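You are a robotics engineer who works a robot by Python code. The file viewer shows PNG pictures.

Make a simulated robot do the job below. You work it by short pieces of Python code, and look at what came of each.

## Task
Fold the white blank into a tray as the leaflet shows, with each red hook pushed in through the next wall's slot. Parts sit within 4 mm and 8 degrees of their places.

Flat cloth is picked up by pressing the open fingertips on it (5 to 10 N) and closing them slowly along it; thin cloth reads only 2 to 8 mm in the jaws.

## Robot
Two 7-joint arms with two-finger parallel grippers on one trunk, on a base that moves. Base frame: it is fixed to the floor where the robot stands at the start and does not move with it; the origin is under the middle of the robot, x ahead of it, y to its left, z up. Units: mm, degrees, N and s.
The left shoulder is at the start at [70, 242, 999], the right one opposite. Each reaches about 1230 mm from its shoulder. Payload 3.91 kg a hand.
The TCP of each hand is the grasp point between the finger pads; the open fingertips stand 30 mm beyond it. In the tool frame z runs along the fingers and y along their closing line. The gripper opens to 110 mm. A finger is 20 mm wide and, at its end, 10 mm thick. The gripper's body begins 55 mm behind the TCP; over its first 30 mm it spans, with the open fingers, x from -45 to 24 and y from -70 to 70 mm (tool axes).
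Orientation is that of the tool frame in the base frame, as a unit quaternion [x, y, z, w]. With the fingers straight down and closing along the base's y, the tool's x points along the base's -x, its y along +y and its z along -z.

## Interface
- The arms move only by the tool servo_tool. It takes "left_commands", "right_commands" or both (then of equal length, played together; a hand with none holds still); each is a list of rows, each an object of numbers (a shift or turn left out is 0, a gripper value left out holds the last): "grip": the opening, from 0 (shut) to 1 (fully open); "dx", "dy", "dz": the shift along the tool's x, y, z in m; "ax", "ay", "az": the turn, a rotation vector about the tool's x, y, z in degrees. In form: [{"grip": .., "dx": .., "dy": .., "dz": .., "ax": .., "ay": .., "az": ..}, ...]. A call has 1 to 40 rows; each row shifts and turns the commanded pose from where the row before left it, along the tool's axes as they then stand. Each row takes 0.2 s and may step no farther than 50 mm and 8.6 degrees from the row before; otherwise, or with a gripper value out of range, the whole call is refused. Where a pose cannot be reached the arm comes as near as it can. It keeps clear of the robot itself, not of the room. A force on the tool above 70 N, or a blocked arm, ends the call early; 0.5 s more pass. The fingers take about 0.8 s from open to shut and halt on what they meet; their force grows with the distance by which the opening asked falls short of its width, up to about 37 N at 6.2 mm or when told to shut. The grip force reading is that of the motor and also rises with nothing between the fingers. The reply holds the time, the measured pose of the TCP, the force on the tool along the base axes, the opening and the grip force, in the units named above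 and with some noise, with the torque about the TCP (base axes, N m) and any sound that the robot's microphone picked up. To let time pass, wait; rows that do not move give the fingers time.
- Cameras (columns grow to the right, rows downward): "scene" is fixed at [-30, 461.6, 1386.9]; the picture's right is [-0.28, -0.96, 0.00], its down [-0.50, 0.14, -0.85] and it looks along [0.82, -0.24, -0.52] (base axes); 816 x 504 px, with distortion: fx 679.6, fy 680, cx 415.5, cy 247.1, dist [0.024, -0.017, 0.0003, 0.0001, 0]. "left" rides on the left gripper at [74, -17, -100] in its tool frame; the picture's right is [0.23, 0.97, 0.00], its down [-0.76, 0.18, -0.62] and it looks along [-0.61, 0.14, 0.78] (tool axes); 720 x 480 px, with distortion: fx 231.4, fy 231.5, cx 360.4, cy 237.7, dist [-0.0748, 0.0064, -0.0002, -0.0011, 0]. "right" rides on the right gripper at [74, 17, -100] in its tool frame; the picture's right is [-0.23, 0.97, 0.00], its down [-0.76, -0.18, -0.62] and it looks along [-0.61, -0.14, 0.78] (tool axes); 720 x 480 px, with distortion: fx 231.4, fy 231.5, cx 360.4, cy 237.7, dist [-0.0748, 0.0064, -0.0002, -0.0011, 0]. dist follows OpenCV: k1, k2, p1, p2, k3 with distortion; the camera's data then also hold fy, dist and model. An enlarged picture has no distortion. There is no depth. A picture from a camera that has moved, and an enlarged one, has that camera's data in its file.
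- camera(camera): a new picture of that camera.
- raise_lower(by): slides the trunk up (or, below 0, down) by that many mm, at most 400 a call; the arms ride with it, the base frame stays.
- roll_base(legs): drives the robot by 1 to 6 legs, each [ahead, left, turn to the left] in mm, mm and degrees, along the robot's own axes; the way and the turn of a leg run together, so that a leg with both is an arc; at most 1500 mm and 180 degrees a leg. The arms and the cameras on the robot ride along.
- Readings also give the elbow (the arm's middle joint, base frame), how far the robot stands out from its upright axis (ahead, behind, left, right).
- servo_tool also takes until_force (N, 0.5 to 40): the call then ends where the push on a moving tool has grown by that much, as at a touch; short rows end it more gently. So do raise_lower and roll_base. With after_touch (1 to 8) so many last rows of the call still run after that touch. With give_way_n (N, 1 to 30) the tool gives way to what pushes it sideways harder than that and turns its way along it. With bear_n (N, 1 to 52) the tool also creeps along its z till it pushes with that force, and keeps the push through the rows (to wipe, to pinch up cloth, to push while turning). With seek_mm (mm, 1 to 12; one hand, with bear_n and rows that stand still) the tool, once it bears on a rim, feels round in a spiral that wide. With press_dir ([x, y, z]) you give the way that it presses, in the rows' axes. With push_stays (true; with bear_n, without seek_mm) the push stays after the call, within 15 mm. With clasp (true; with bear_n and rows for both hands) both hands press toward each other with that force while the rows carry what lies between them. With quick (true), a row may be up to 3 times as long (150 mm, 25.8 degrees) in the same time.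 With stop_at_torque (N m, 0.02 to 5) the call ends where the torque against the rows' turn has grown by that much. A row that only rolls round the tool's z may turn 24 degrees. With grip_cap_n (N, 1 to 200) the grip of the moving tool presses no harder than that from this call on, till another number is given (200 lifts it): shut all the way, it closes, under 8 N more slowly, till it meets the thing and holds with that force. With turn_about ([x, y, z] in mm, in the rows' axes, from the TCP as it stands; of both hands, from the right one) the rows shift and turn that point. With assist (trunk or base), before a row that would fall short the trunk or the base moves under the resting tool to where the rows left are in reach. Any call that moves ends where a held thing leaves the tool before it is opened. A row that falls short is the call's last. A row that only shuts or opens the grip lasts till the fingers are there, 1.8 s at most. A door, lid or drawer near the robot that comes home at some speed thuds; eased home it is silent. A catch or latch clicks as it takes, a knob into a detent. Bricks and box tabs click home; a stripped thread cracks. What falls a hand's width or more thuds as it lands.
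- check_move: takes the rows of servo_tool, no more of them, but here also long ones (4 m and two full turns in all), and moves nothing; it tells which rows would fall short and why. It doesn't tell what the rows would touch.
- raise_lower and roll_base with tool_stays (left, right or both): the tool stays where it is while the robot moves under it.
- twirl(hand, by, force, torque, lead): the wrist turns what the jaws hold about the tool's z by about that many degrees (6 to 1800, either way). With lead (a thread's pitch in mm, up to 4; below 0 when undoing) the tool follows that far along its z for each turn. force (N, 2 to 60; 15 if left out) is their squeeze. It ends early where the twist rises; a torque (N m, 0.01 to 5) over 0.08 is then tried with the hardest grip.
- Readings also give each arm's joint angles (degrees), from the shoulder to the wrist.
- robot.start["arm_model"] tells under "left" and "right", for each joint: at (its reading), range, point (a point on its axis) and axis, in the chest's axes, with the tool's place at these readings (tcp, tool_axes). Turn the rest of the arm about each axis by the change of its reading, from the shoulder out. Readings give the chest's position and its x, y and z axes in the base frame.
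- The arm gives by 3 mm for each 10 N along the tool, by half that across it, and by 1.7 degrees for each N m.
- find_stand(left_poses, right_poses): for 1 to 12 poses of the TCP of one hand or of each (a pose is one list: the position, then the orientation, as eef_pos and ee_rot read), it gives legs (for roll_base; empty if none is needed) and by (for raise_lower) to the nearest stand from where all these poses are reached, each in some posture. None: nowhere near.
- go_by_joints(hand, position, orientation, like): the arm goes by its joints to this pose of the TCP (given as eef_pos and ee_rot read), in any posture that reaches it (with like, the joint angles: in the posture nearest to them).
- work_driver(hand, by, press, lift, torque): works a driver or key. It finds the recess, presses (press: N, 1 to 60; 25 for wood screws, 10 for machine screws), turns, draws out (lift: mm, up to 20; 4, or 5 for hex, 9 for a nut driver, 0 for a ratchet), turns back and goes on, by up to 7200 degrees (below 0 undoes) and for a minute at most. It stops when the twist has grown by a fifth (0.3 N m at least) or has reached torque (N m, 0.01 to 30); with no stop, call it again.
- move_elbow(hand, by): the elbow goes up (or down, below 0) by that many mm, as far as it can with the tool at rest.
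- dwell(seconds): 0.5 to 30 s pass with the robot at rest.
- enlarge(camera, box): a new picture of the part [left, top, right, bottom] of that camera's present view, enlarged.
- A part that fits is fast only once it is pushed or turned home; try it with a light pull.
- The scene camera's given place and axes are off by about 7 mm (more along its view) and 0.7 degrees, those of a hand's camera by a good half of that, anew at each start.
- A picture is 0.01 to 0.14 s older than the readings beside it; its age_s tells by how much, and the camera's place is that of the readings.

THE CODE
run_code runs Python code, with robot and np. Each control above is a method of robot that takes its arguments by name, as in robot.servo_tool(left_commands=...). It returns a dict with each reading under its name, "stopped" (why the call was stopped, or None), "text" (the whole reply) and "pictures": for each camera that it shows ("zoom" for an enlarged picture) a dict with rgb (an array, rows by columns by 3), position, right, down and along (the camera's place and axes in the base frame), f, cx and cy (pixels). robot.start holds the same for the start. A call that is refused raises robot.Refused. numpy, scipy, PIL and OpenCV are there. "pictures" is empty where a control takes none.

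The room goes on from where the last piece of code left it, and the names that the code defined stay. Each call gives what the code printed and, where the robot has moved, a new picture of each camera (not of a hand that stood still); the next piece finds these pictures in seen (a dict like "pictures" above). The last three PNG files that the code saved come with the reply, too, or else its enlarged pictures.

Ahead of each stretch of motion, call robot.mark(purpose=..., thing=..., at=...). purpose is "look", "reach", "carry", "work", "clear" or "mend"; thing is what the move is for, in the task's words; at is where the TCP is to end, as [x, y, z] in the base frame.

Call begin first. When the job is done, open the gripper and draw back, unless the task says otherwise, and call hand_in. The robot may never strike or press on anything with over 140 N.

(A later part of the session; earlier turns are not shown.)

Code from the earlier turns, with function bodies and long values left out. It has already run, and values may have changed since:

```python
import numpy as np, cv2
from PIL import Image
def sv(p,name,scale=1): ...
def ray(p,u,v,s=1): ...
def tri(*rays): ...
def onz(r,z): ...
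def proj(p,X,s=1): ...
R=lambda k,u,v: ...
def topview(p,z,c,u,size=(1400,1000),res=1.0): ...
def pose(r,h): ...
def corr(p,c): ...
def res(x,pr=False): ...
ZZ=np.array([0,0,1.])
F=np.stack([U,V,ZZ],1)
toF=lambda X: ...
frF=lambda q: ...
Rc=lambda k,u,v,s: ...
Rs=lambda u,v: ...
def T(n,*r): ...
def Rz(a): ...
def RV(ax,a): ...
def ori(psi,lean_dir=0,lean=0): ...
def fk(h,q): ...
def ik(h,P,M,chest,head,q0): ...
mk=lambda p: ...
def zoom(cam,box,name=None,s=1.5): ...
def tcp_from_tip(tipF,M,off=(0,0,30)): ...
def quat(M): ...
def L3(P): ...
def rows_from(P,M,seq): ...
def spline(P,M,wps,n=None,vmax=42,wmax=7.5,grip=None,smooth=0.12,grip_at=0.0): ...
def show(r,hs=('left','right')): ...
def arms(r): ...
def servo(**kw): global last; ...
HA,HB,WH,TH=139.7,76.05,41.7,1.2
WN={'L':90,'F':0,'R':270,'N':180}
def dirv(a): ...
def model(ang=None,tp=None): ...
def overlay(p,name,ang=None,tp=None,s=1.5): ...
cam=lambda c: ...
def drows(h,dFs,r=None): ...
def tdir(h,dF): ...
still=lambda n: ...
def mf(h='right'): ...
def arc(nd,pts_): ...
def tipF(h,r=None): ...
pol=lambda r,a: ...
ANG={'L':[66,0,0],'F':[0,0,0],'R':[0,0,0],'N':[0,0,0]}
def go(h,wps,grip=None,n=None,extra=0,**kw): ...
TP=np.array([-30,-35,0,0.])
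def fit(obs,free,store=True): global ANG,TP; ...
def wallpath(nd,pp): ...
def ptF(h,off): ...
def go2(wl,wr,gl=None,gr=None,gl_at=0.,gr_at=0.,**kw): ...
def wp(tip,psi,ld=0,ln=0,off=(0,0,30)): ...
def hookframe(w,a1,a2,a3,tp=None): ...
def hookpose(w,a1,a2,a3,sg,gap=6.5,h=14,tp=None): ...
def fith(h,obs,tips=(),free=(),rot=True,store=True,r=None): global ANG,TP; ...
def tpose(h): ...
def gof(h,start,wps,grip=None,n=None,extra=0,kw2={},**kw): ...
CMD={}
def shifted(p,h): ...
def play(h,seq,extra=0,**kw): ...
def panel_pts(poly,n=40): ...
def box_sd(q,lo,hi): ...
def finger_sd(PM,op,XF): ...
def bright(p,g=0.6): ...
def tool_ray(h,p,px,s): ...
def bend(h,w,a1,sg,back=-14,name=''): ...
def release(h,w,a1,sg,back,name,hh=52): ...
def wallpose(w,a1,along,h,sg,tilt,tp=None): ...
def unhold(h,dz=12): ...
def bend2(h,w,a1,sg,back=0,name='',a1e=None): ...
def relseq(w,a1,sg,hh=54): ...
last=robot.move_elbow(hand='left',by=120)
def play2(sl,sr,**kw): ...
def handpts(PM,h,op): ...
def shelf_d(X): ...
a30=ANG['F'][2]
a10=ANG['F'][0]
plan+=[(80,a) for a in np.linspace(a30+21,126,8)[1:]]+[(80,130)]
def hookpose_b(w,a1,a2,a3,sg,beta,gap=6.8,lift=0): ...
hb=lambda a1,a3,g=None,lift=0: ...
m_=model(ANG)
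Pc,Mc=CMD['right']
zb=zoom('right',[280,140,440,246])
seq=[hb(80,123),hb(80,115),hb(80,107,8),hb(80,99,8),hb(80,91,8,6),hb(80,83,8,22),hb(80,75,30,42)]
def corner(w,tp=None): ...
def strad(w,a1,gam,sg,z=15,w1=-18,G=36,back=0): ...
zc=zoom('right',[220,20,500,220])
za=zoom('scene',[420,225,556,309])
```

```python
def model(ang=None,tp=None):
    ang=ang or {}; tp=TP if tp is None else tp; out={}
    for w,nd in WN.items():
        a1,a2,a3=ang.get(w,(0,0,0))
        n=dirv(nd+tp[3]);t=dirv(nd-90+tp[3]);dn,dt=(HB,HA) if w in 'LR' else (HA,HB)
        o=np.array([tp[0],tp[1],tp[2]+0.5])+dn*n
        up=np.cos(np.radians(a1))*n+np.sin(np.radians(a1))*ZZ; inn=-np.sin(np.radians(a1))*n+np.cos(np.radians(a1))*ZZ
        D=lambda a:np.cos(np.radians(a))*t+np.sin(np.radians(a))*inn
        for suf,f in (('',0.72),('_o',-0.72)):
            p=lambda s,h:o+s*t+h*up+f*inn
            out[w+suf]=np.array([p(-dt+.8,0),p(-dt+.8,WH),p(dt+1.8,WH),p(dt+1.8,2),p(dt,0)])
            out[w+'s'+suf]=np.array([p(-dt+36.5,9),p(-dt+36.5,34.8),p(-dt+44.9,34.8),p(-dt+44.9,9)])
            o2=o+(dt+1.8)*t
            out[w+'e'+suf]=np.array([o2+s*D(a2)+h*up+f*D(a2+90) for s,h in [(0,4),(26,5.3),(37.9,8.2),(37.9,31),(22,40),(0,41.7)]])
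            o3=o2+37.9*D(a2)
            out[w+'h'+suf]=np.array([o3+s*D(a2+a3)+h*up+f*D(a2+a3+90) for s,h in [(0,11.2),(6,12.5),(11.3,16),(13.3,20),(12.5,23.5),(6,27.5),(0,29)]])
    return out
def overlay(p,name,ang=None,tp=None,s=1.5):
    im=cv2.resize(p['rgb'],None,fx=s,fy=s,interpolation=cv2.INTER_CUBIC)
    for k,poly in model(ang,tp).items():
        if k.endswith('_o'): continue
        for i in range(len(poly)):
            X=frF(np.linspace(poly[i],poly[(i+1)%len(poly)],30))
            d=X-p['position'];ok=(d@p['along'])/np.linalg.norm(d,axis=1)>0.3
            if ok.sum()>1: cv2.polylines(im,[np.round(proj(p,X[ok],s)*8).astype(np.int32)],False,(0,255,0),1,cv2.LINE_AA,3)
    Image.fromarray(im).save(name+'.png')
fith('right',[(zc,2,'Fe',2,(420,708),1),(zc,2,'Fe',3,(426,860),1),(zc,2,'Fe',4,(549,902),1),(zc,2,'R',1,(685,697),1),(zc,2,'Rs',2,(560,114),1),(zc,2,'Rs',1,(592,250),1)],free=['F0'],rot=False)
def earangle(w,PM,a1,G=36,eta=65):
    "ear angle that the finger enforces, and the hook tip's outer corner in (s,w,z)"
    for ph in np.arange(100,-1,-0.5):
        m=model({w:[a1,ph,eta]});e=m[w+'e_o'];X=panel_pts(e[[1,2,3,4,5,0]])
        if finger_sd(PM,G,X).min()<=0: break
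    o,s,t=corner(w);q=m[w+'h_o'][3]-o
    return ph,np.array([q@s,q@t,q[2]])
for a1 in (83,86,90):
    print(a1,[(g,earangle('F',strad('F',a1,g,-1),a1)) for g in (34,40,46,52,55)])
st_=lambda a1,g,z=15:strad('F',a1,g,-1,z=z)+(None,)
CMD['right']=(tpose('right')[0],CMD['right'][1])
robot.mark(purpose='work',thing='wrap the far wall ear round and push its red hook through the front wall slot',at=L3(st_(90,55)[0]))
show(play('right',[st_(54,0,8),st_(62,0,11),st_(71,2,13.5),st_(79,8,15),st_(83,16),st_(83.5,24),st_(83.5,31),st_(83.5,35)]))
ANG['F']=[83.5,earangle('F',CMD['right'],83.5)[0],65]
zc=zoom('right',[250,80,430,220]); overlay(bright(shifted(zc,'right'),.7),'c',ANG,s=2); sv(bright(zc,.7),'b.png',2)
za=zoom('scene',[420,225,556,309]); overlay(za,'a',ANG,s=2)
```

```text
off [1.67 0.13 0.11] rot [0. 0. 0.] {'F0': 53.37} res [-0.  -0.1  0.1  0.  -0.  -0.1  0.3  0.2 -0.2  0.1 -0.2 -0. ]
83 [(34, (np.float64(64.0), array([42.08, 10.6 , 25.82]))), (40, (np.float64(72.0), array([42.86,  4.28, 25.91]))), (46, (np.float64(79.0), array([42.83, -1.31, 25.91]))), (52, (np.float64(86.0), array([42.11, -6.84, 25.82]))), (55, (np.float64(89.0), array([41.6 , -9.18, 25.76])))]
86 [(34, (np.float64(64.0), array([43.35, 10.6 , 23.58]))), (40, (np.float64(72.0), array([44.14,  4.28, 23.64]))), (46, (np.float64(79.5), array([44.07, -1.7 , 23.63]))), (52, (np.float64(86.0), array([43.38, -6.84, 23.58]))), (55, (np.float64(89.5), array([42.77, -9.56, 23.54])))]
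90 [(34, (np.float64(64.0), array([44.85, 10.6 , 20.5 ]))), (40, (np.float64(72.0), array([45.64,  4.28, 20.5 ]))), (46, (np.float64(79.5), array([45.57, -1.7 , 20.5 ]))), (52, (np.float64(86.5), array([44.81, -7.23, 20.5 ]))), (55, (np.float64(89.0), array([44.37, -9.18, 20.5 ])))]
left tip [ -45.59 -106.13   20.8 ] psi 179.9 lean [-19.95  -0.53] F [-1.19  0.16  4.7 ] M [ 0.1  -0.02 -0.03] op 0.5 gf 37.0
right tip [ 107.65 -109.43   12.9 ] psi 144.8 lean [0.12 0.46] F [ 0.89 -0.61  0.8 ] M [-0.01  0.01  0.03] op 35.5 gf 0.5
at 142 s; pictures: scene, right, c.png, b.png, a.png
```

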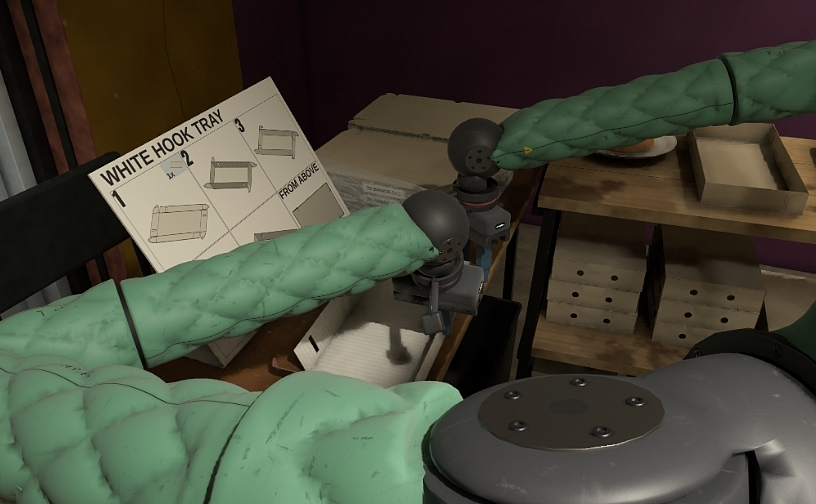

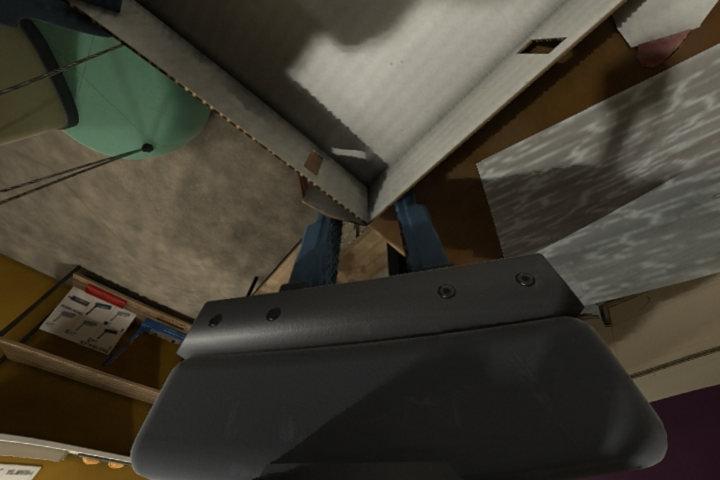

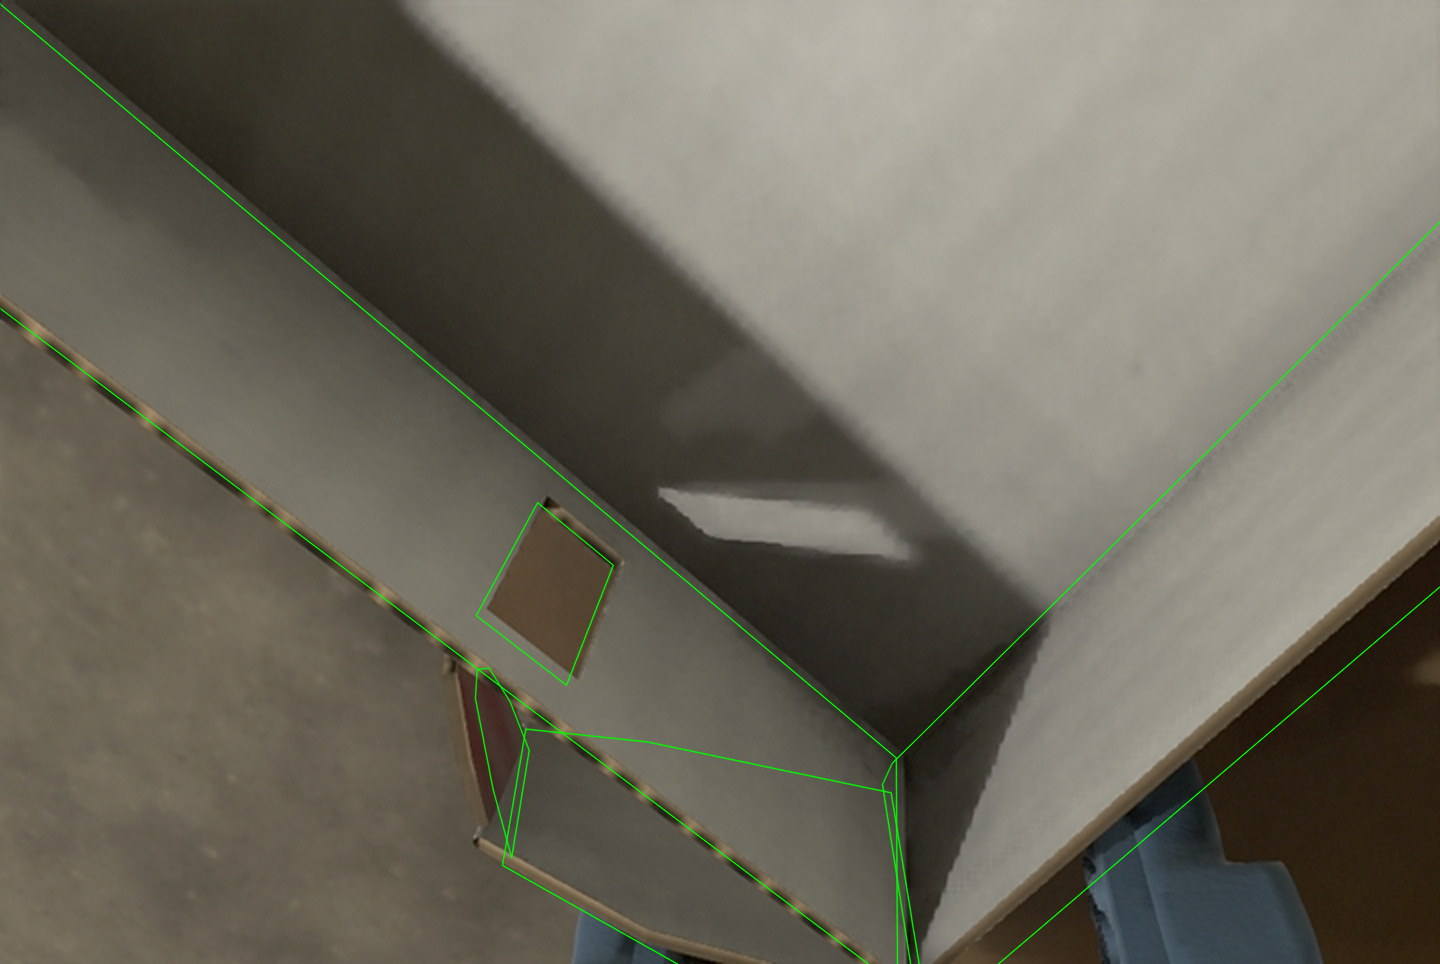

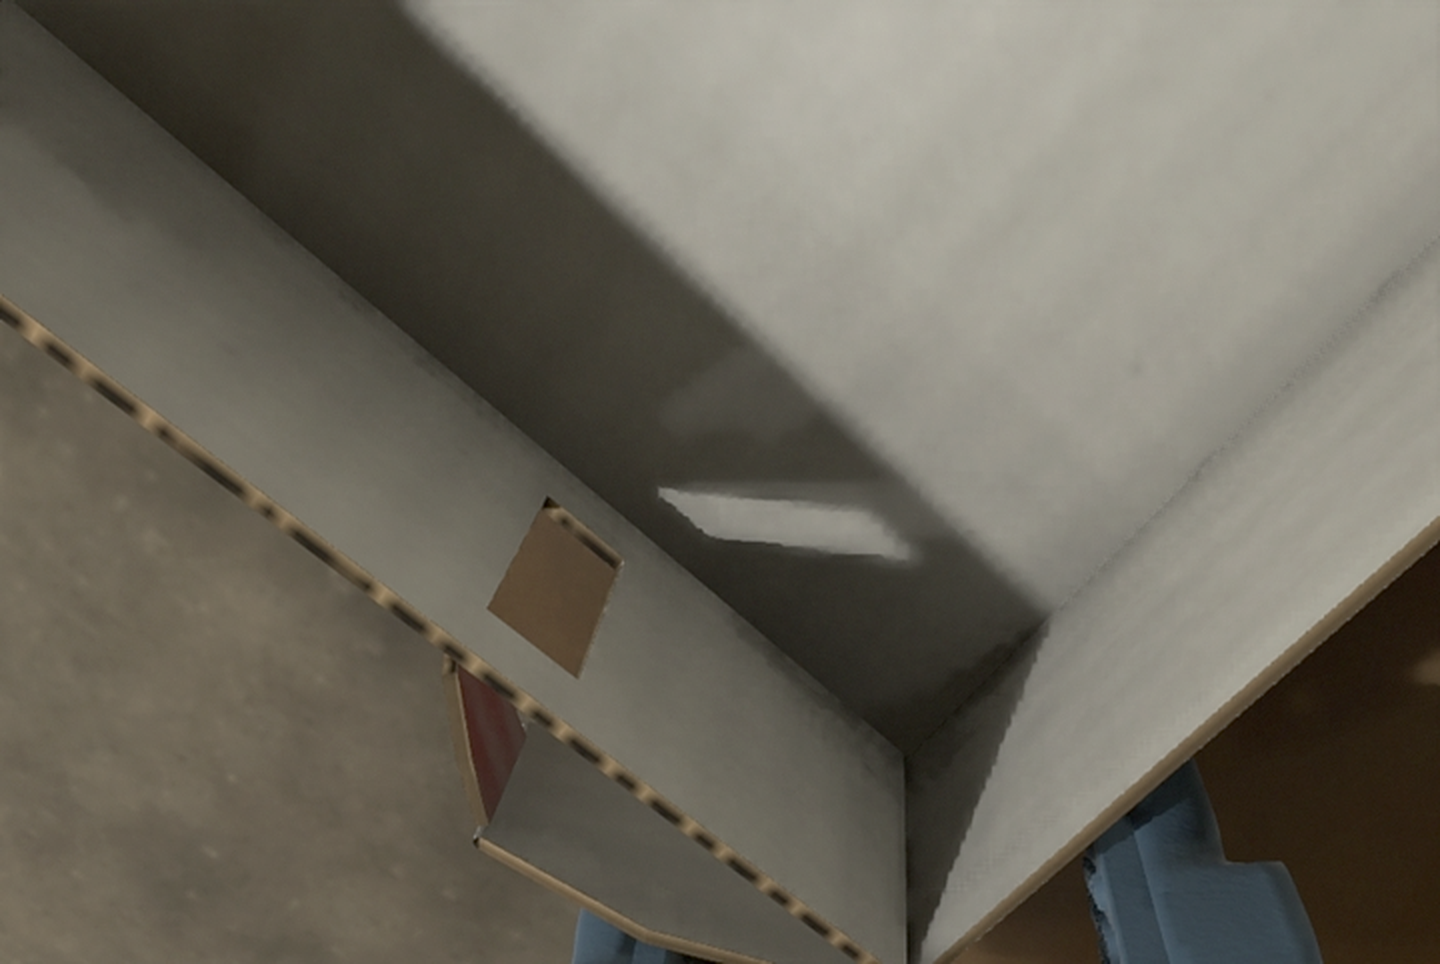

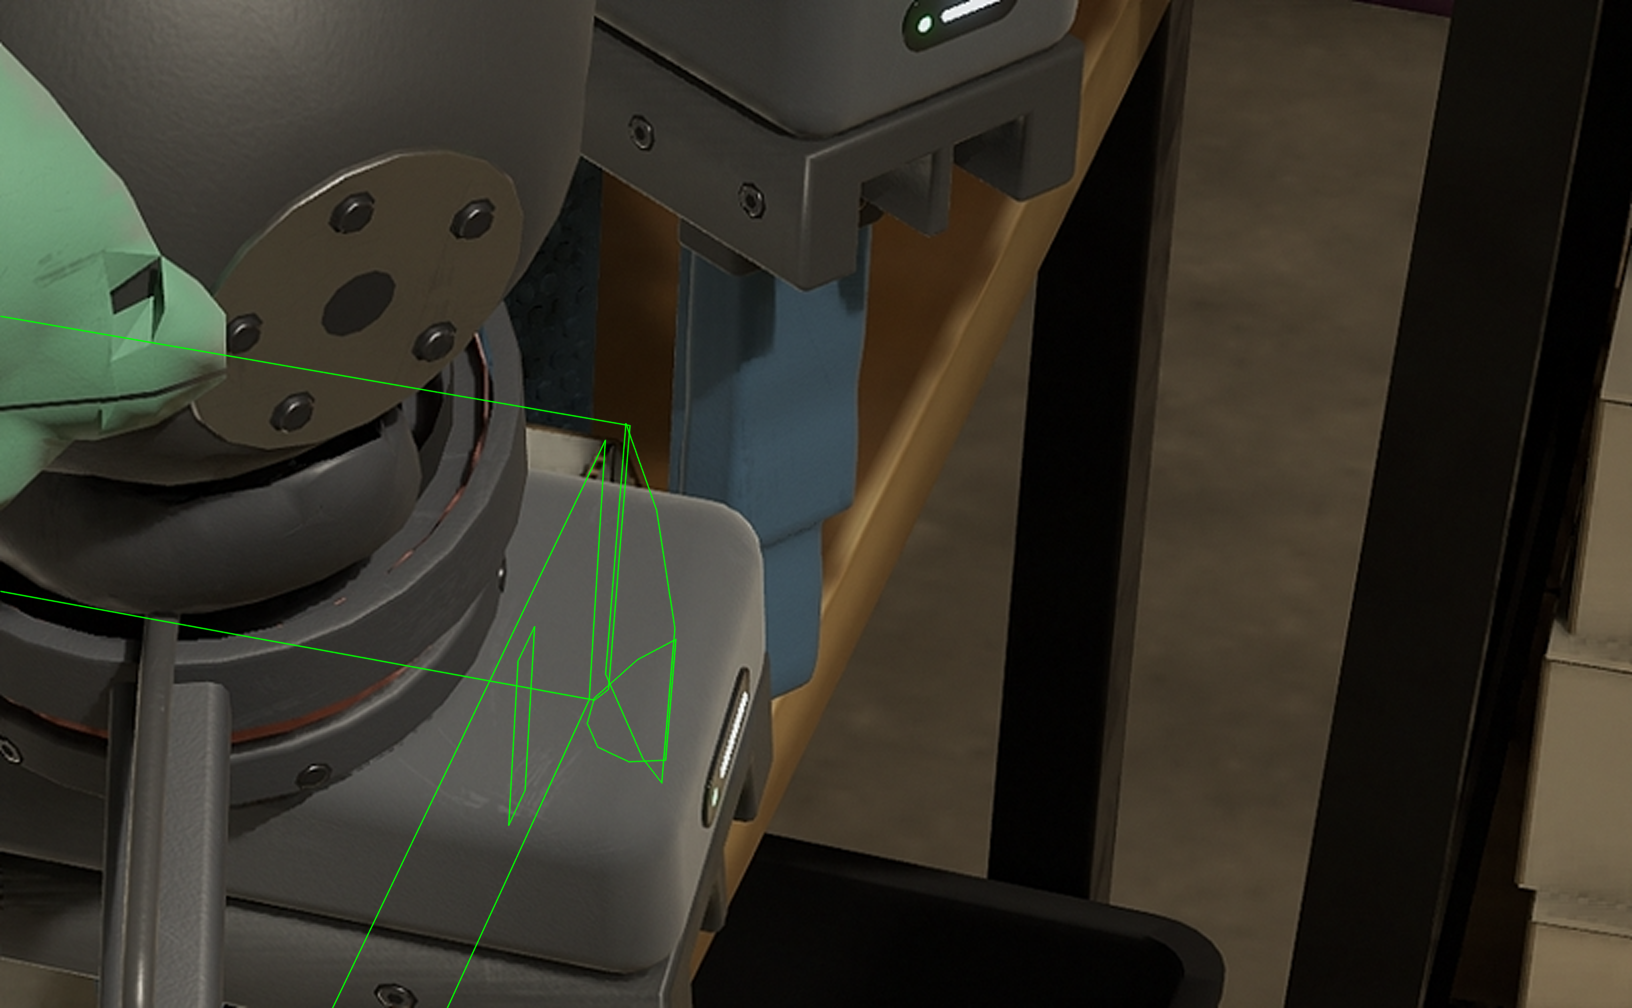

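```python
zd=zoom('right',[290,150,440,250]); sv(bright(zd,.7),'a.png',2)
ze=zoom('right',[480,0,660,120]); sv(bright(ze,.7),'b.png',2)
```

```text
at 142 s; pictures: a.png, b.png
```

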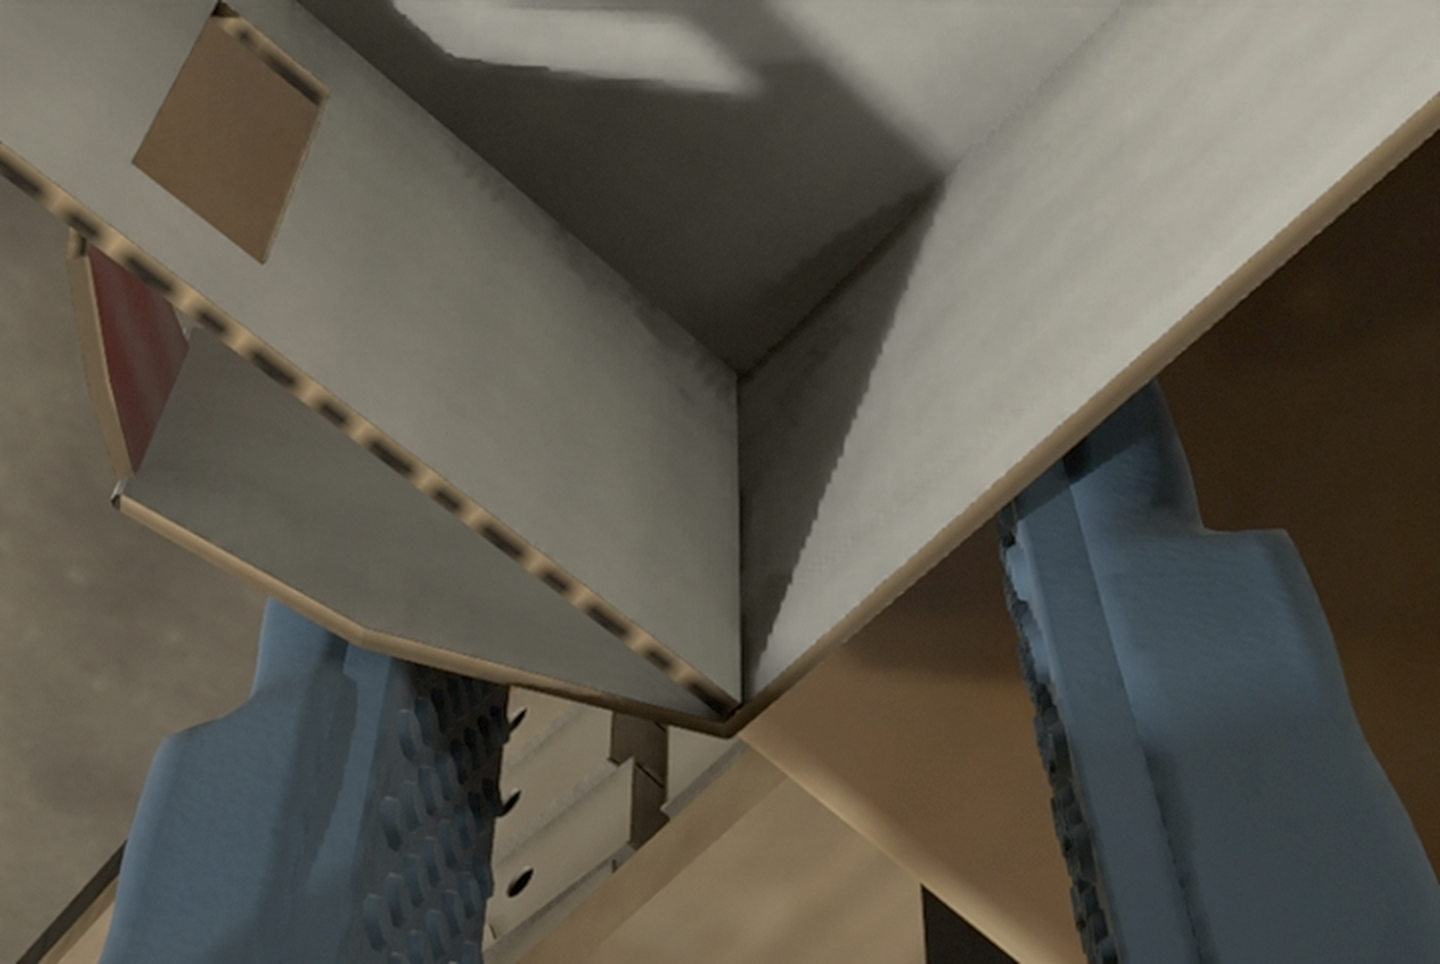

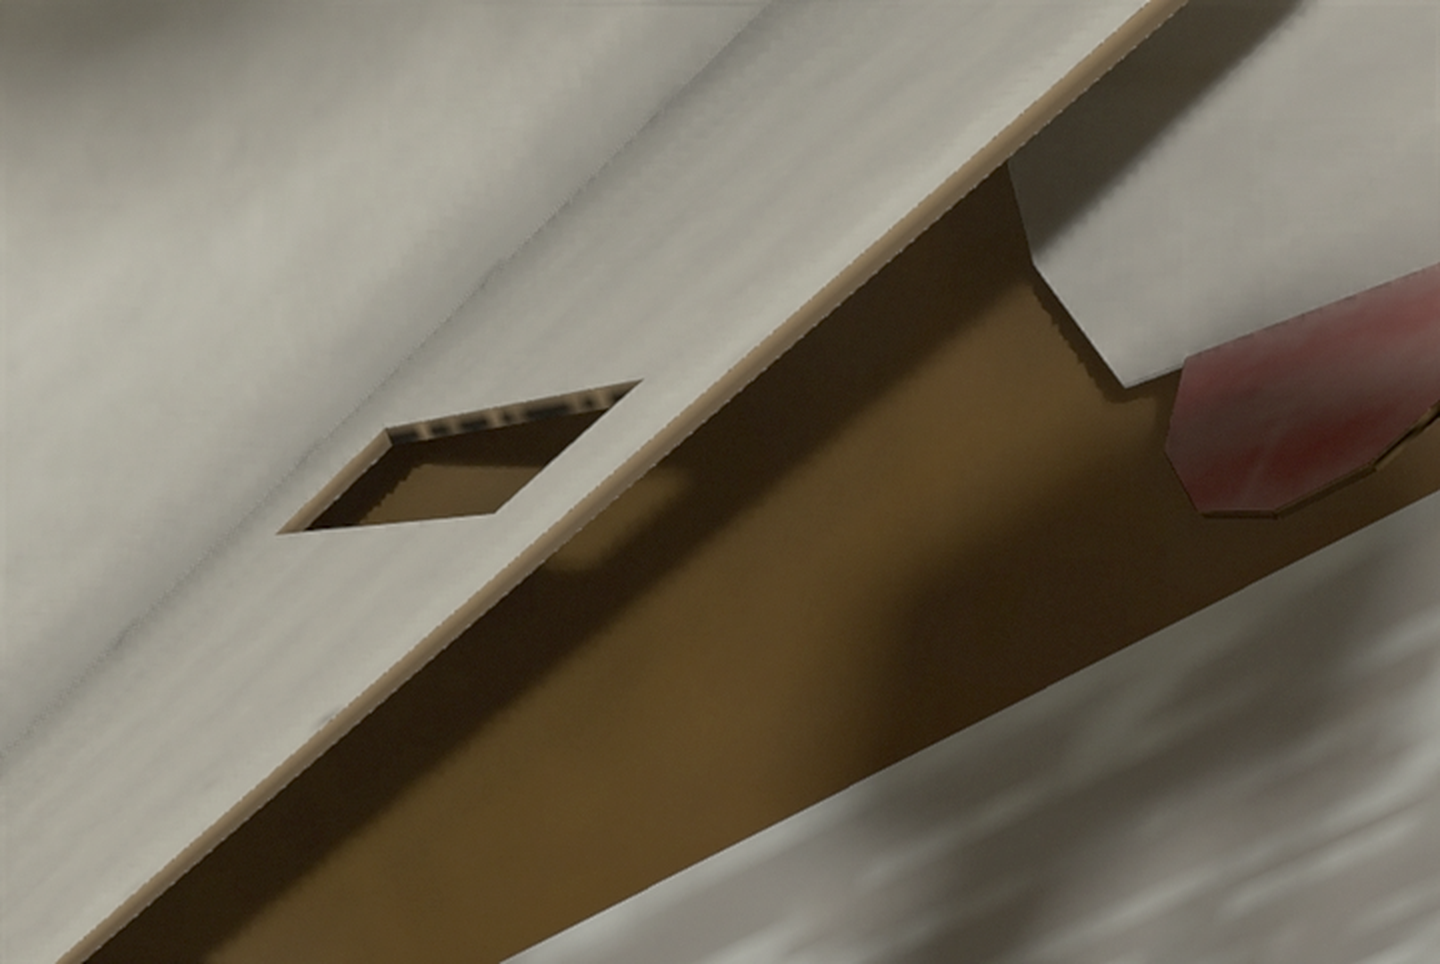

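```python
fith('right',[(zd,2,'Rs',2,(132,162),1),(zd,2,'Rs',1,(265,265),1),(zd,2,'Rs',0,(330,94),1),(zc,2,'Rs',3,(549,495),1),(zd,2,'R',1,(741,705),1),(zd,2,'Fe',3,(123,493),1),(zd,2,'Fe',4,(366,629),1),(zd,2,'Fh',6,(133,472),1),(zd,2,'Fh',0,(187,343),1),(zd,2,'Fh',4,(88,232),1),
(ze,2,'Fs',3,(275,534),1),(ze,2,'Fs',0,(386,428),1),(ze,2,'Fs',1,(646,378),1),(ze,2,'Fs',2,(497,512),1)],free=['F0','F1','F2','R0'],rot=True)
o,s,t=corner('F'); P,M=tpose('right')
for y_ in (-18,18): q=toF(P+M@np.array([10,y_,30]))-o; print('finger edge',q@s,q@t,q[2])
for a1 in (ANG['F'][0],86,84):
    print(a1,[np.round([(q-o)@s,(q-o)@t,q[2]],1) for q in model({'F':[a1,76,ANG['F'][2]]})['Fh_o'][2:5]])
```

```text
off [ 1.35 -0.68 -0.18] rot [0.14 0.01 0.11] {'F0': 90.02, 'F1': 63.22, 'F2': 64.93, 'R0': 89.8} res [-0.  -0.  -0.1 -0.  -0.2 -0.1 -0.3  0.3  0.2 -0.1 -0.1 -0.7 -0.1 -0.3  0.3  0.1  0.2  0.   0.1  0.7  0.1 -0.  -0.1  0.   0.   0.1  0.1  0. ]
finger edge 17.096795854920508 12.633242152185456 12.828008482561927
finger edge -3.693081079373006 -16.755594707126317 12.550006479527383
90.01947391619568 [array([44.5,  2.6, 16.5]), array([45.7,  1.1, 20.5]), array([45.2,  1.7, 24. ])]
86 [array([43.2,  2.6, 19.6]), array([44.2,  1.1, 23.6]), array([43.5,  1.7, 27.1])]
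84 [array([42.5,  2.6, 21.1]), array([43.4,  1.1, 25.2]), array([42.5,  1.7, 28.6])]
at 142 s; pictures: none, as the robot has not moved
```

```python
def sw(h,w,steps,**kw):
    o,s,t=corner(w); r=servo(**{h+'_commands':drows(h,[p[0]*s+p[1]*t+(p[2] if len(p)>2 else 0)*ZZ for p in steps])},**kw)
    extra=[l for l in r['text'].split('\n') if any(k in l.lower() for k in('sound','click','heard','thud'))]
    show(r); print(extra); return r
sw('right','F',[(-0.5,-2),(-0.3,-2.5),(0,-2.3)])
zd=zoom('right',[280,120,430,220]); sv(bright(zd,.7),'a.png',2)
```

```text
left tip [ -45.5  -106.08   20.8 ] psi 179.9 lean [-19.95  -0.53] F [-0.06  1.16  5.  ] M [ 0.08 -0.06 -0.05] op 0.5 gf 36.9
right tip [ 109.37 -101.05   14.6 ] psi 144.9 lean [0.12 0.46] F [ 0.22 -0.69  0.7 ] M [-0.04  0.03  0.04] op 35.5 gf 0.3
[]
at 143 s; pictures: scene, right, a.png
```

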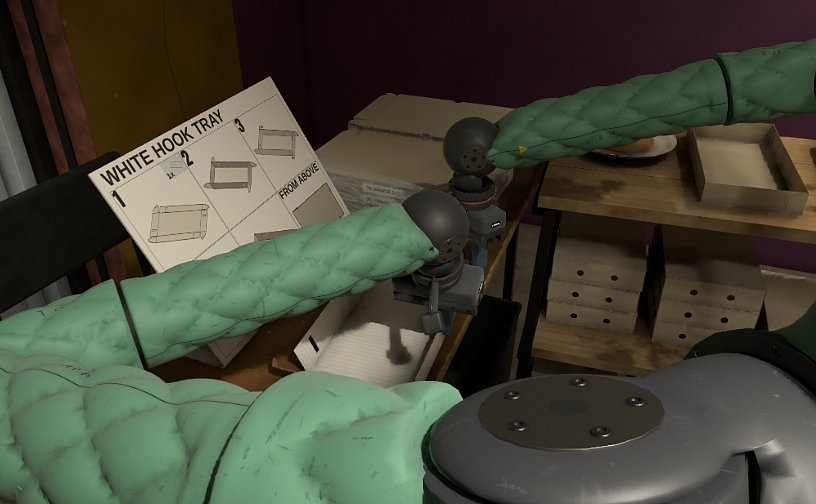

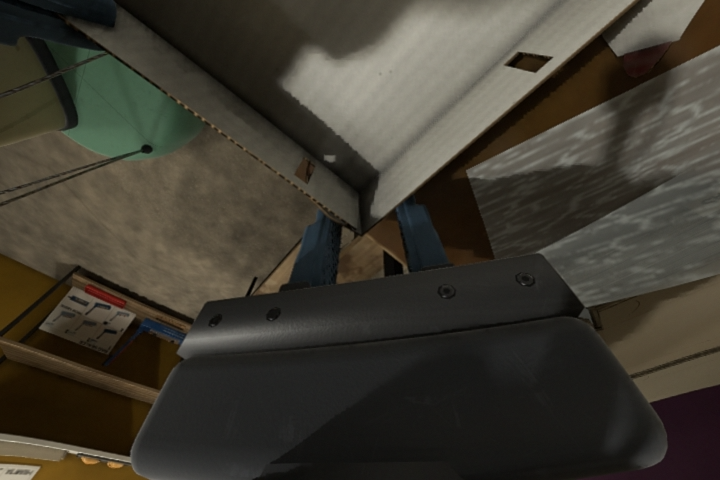

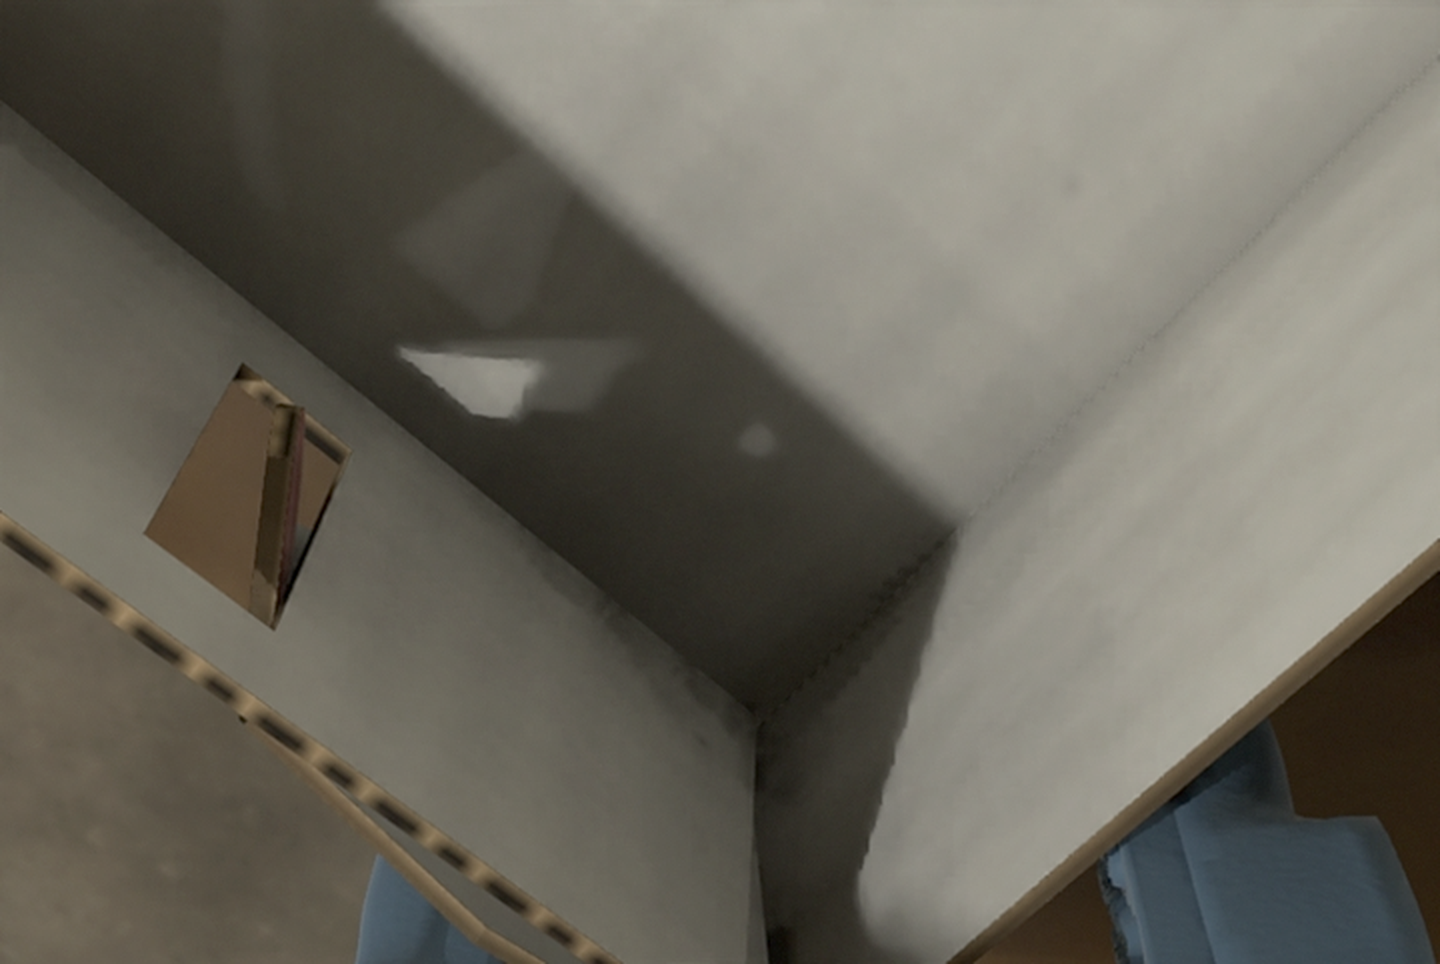

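```python
print(tipF('right'), tipF('left'))
p=cam('right'); sv(bright(p,1.0),'r.png') if False else None
```

```text
[ 109.37 -101.05   14.6 ] [ -45.5  -106.08   20.8 ]
at 143 s; pictures: none, as the robot has not moved
```

```python
print(ANG)
p=cam('right'); sv(p,'r.png',1.5)
p2=cam('left'); sv(p2,'l.png',1.5)
p3=cam('scene'); sv(p3,'s.png',1.5)
```

```text
{'L': [66, 0, 66], 'F': [np.float64(90.01947391619568), np.float64(63.21876709898488), np.float64(64.93401047294957)], 'R': [np.float64(89.79638540587969), -5, 65], 'N': [45, 0, 66]}
at 143 s; pictures: r.png, l.png, s.png
```

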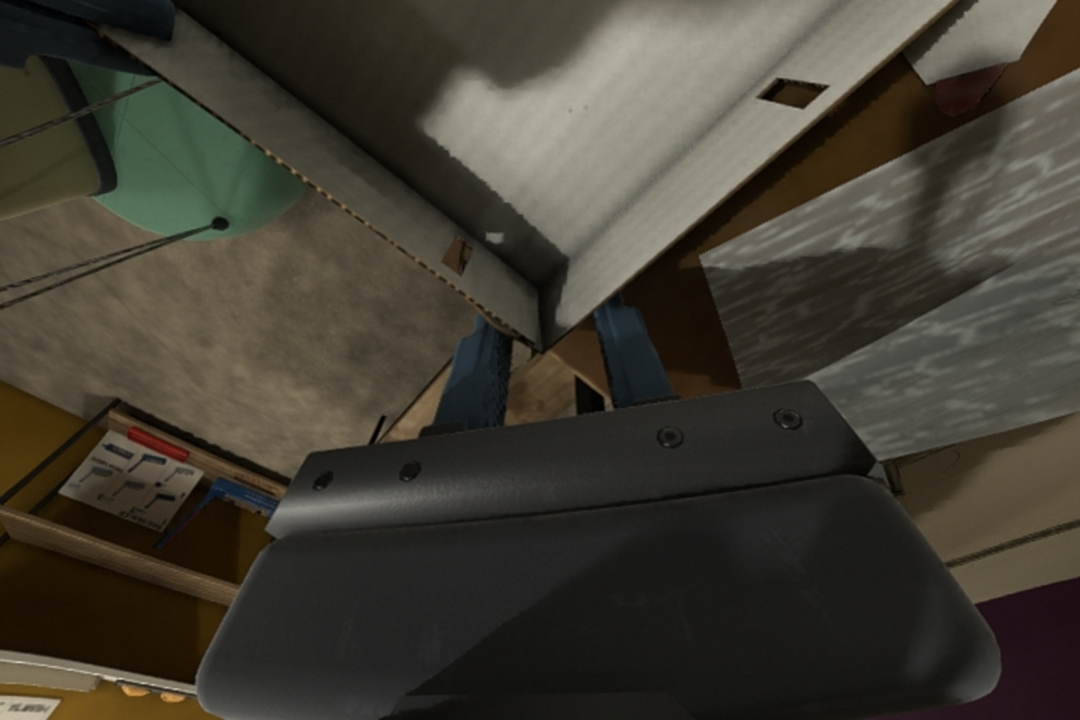

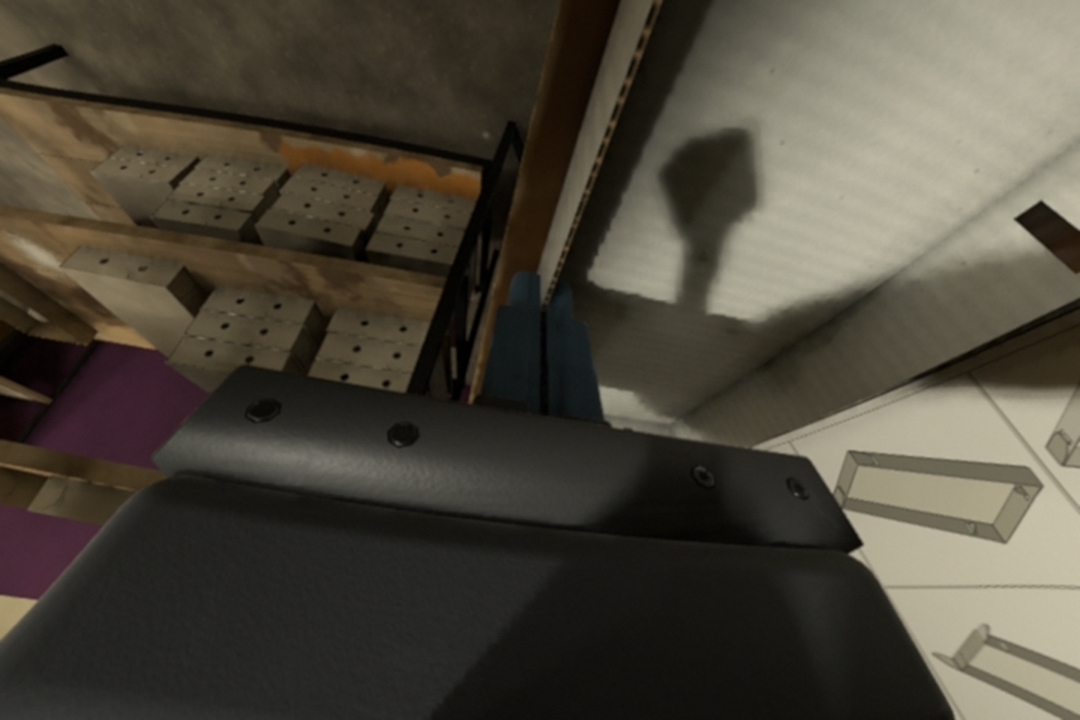

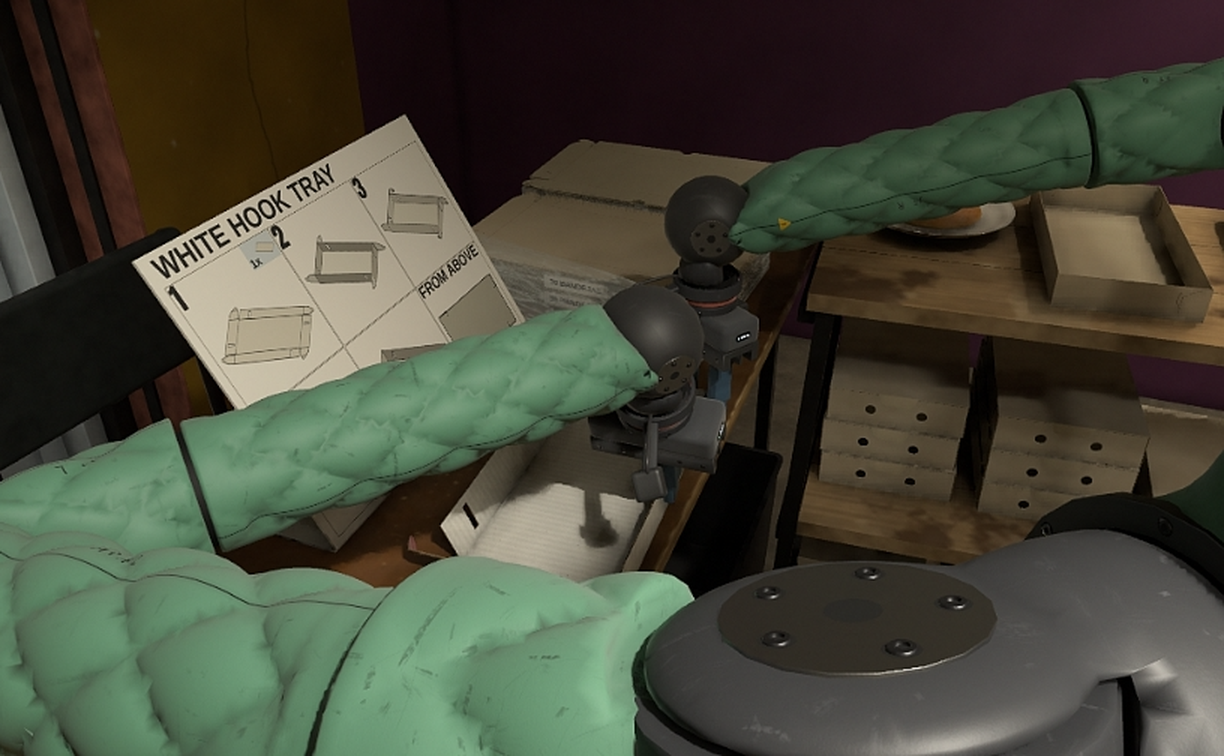

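```python
z0=zoom('right',[270,130,420,250]); sv(bright(z0),'z0.png',1.3)
o,s,t=corner('F'); print(o,s,t)
robot.mark(purpose='work',thing='red hook of the far wall, pushed through the front wall slot',at=L3(pose(last,'right')[0]+F@(3.9*s-3.3*t)))
r=sw('right','F',[(1.5,-1.7),(2.2,-1.6),(0,0),(0,0)])
print(r['text'])
z1=zoom('right',[270,130,420,250]); sv(bright(z1),'z1.png',1.3)
```

```text
[ 107.53 -106.41    0.  ] [-1. -0. -0.] [ 0. -1.  0.]
left tip [ -45.59 -104.63   20.23] psi 180.1 lean [-20.12  -0.74] F [-0.34  1.22  5.2 ] M [ 0.1  -0.03  0.09] op 0.5 gf 37.4
right tip [106.4  -98.47  13.  ] psi 145.0 lean [0.12 0.23] F [ 3.22 -1.93  1.  ] M [ 0.01 -0.05 -0.01] op 35.8 gf 0.5
['heard: click']
t: 144.1
left_eef_pos: [694.2, 222.5, 808.9]
left_ee_rot: [0.285, 0.943, -0.045, 0.169]
left_wrist_force: [0.4, 1.2, 5.2]
left_mean force: [0.07, 2.73, 4.42]
left_moment: [0.07, -0.08, 0.09]
left_opening: 0.5
left_gripper_force: 37.4
left_joint angles: [67.6, 49.8, -80.2, 127.7, 59.3, -78.4, 43.8]
left_elbow: [476.8, 732.2, 981.9]
right_eef_pos: [832.7, 137.5, 803.5]
right_ee_rot: [0.566, 0.825, -0.002, -0.001]
right_wrist_force: [1.6, -3.4, 1.0]
right_mean force: [1.01, -2.8, 1.13]
right_moment: [-0.02, -0.05, -0.01]
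right_opening: 35.8
right_gripper_force: 0.5
right_joint angles: [92.3, 21.8, -105.6, 94.4, -89.3, 75.2, -38.8]
right_elbow: [640.3, -310.0, 1131.6]
right joints allow a turn about the tool's z of: [210.0, -130.0]
trunk travel left (down, up): [-565.0, 375.0]
robot x, y, heading: [53.6, 97.5, -0.1]
stands out: [839.0, 270.0, 718.0, 495.0]
chest position: [66.1, 101.7, 1119.3]
chest axes: [[1.0, -0.0004, -0.0097], [0.0004, 1.0, -0.0016], [0.0097, 0.0016, 1.0]]
heard: click
at 144 s; pictures: scene, right, z0.png, z1.png
```

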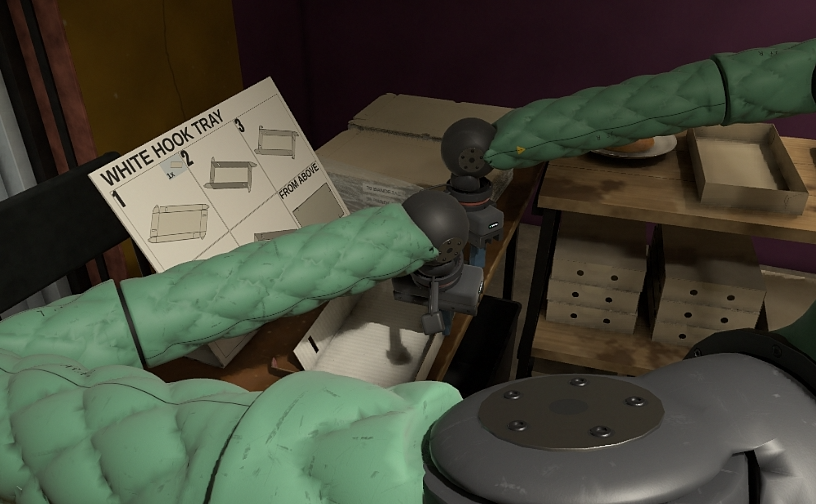

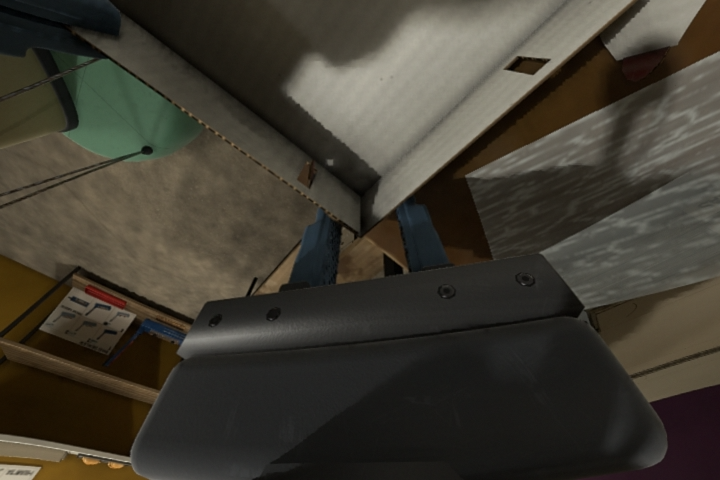

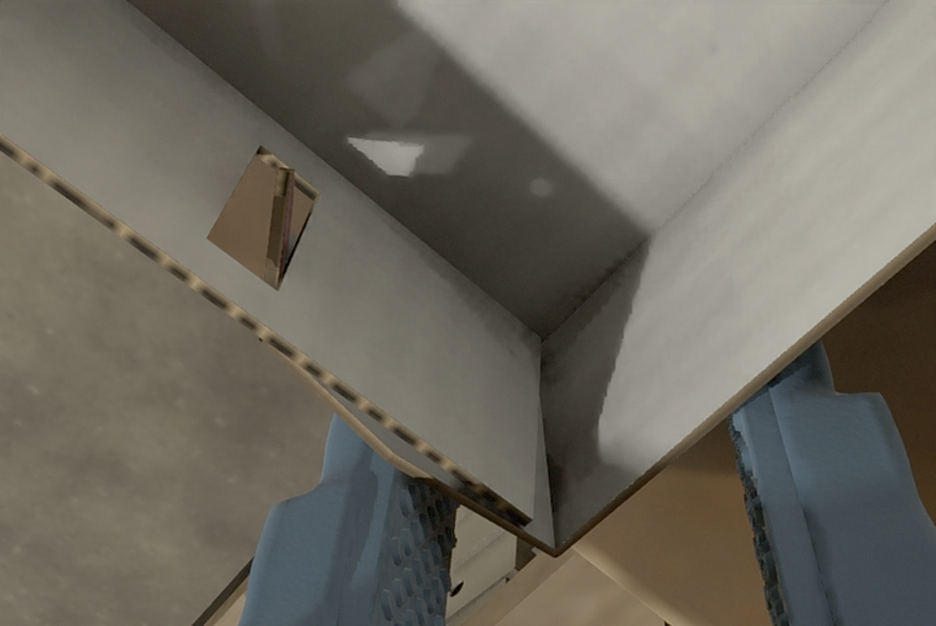

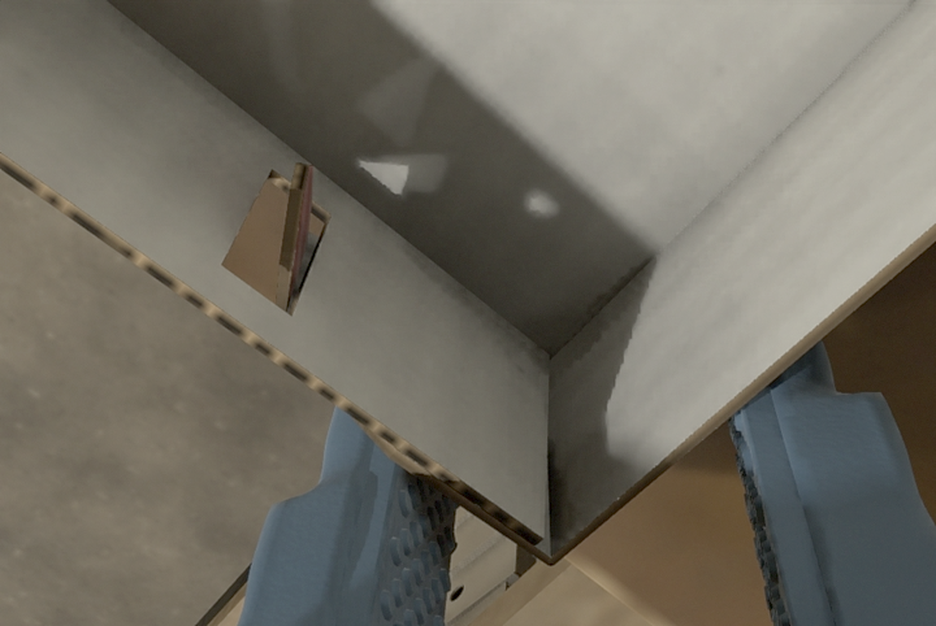

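```python
ANG['F']=[90,90,65]; ANG['R']=[90,-5,65]
overlay(bright(shifted(z1,'right')),'o1',ANG,s=1.5)
```

```text
at 144 s; pictures: o1.png
```

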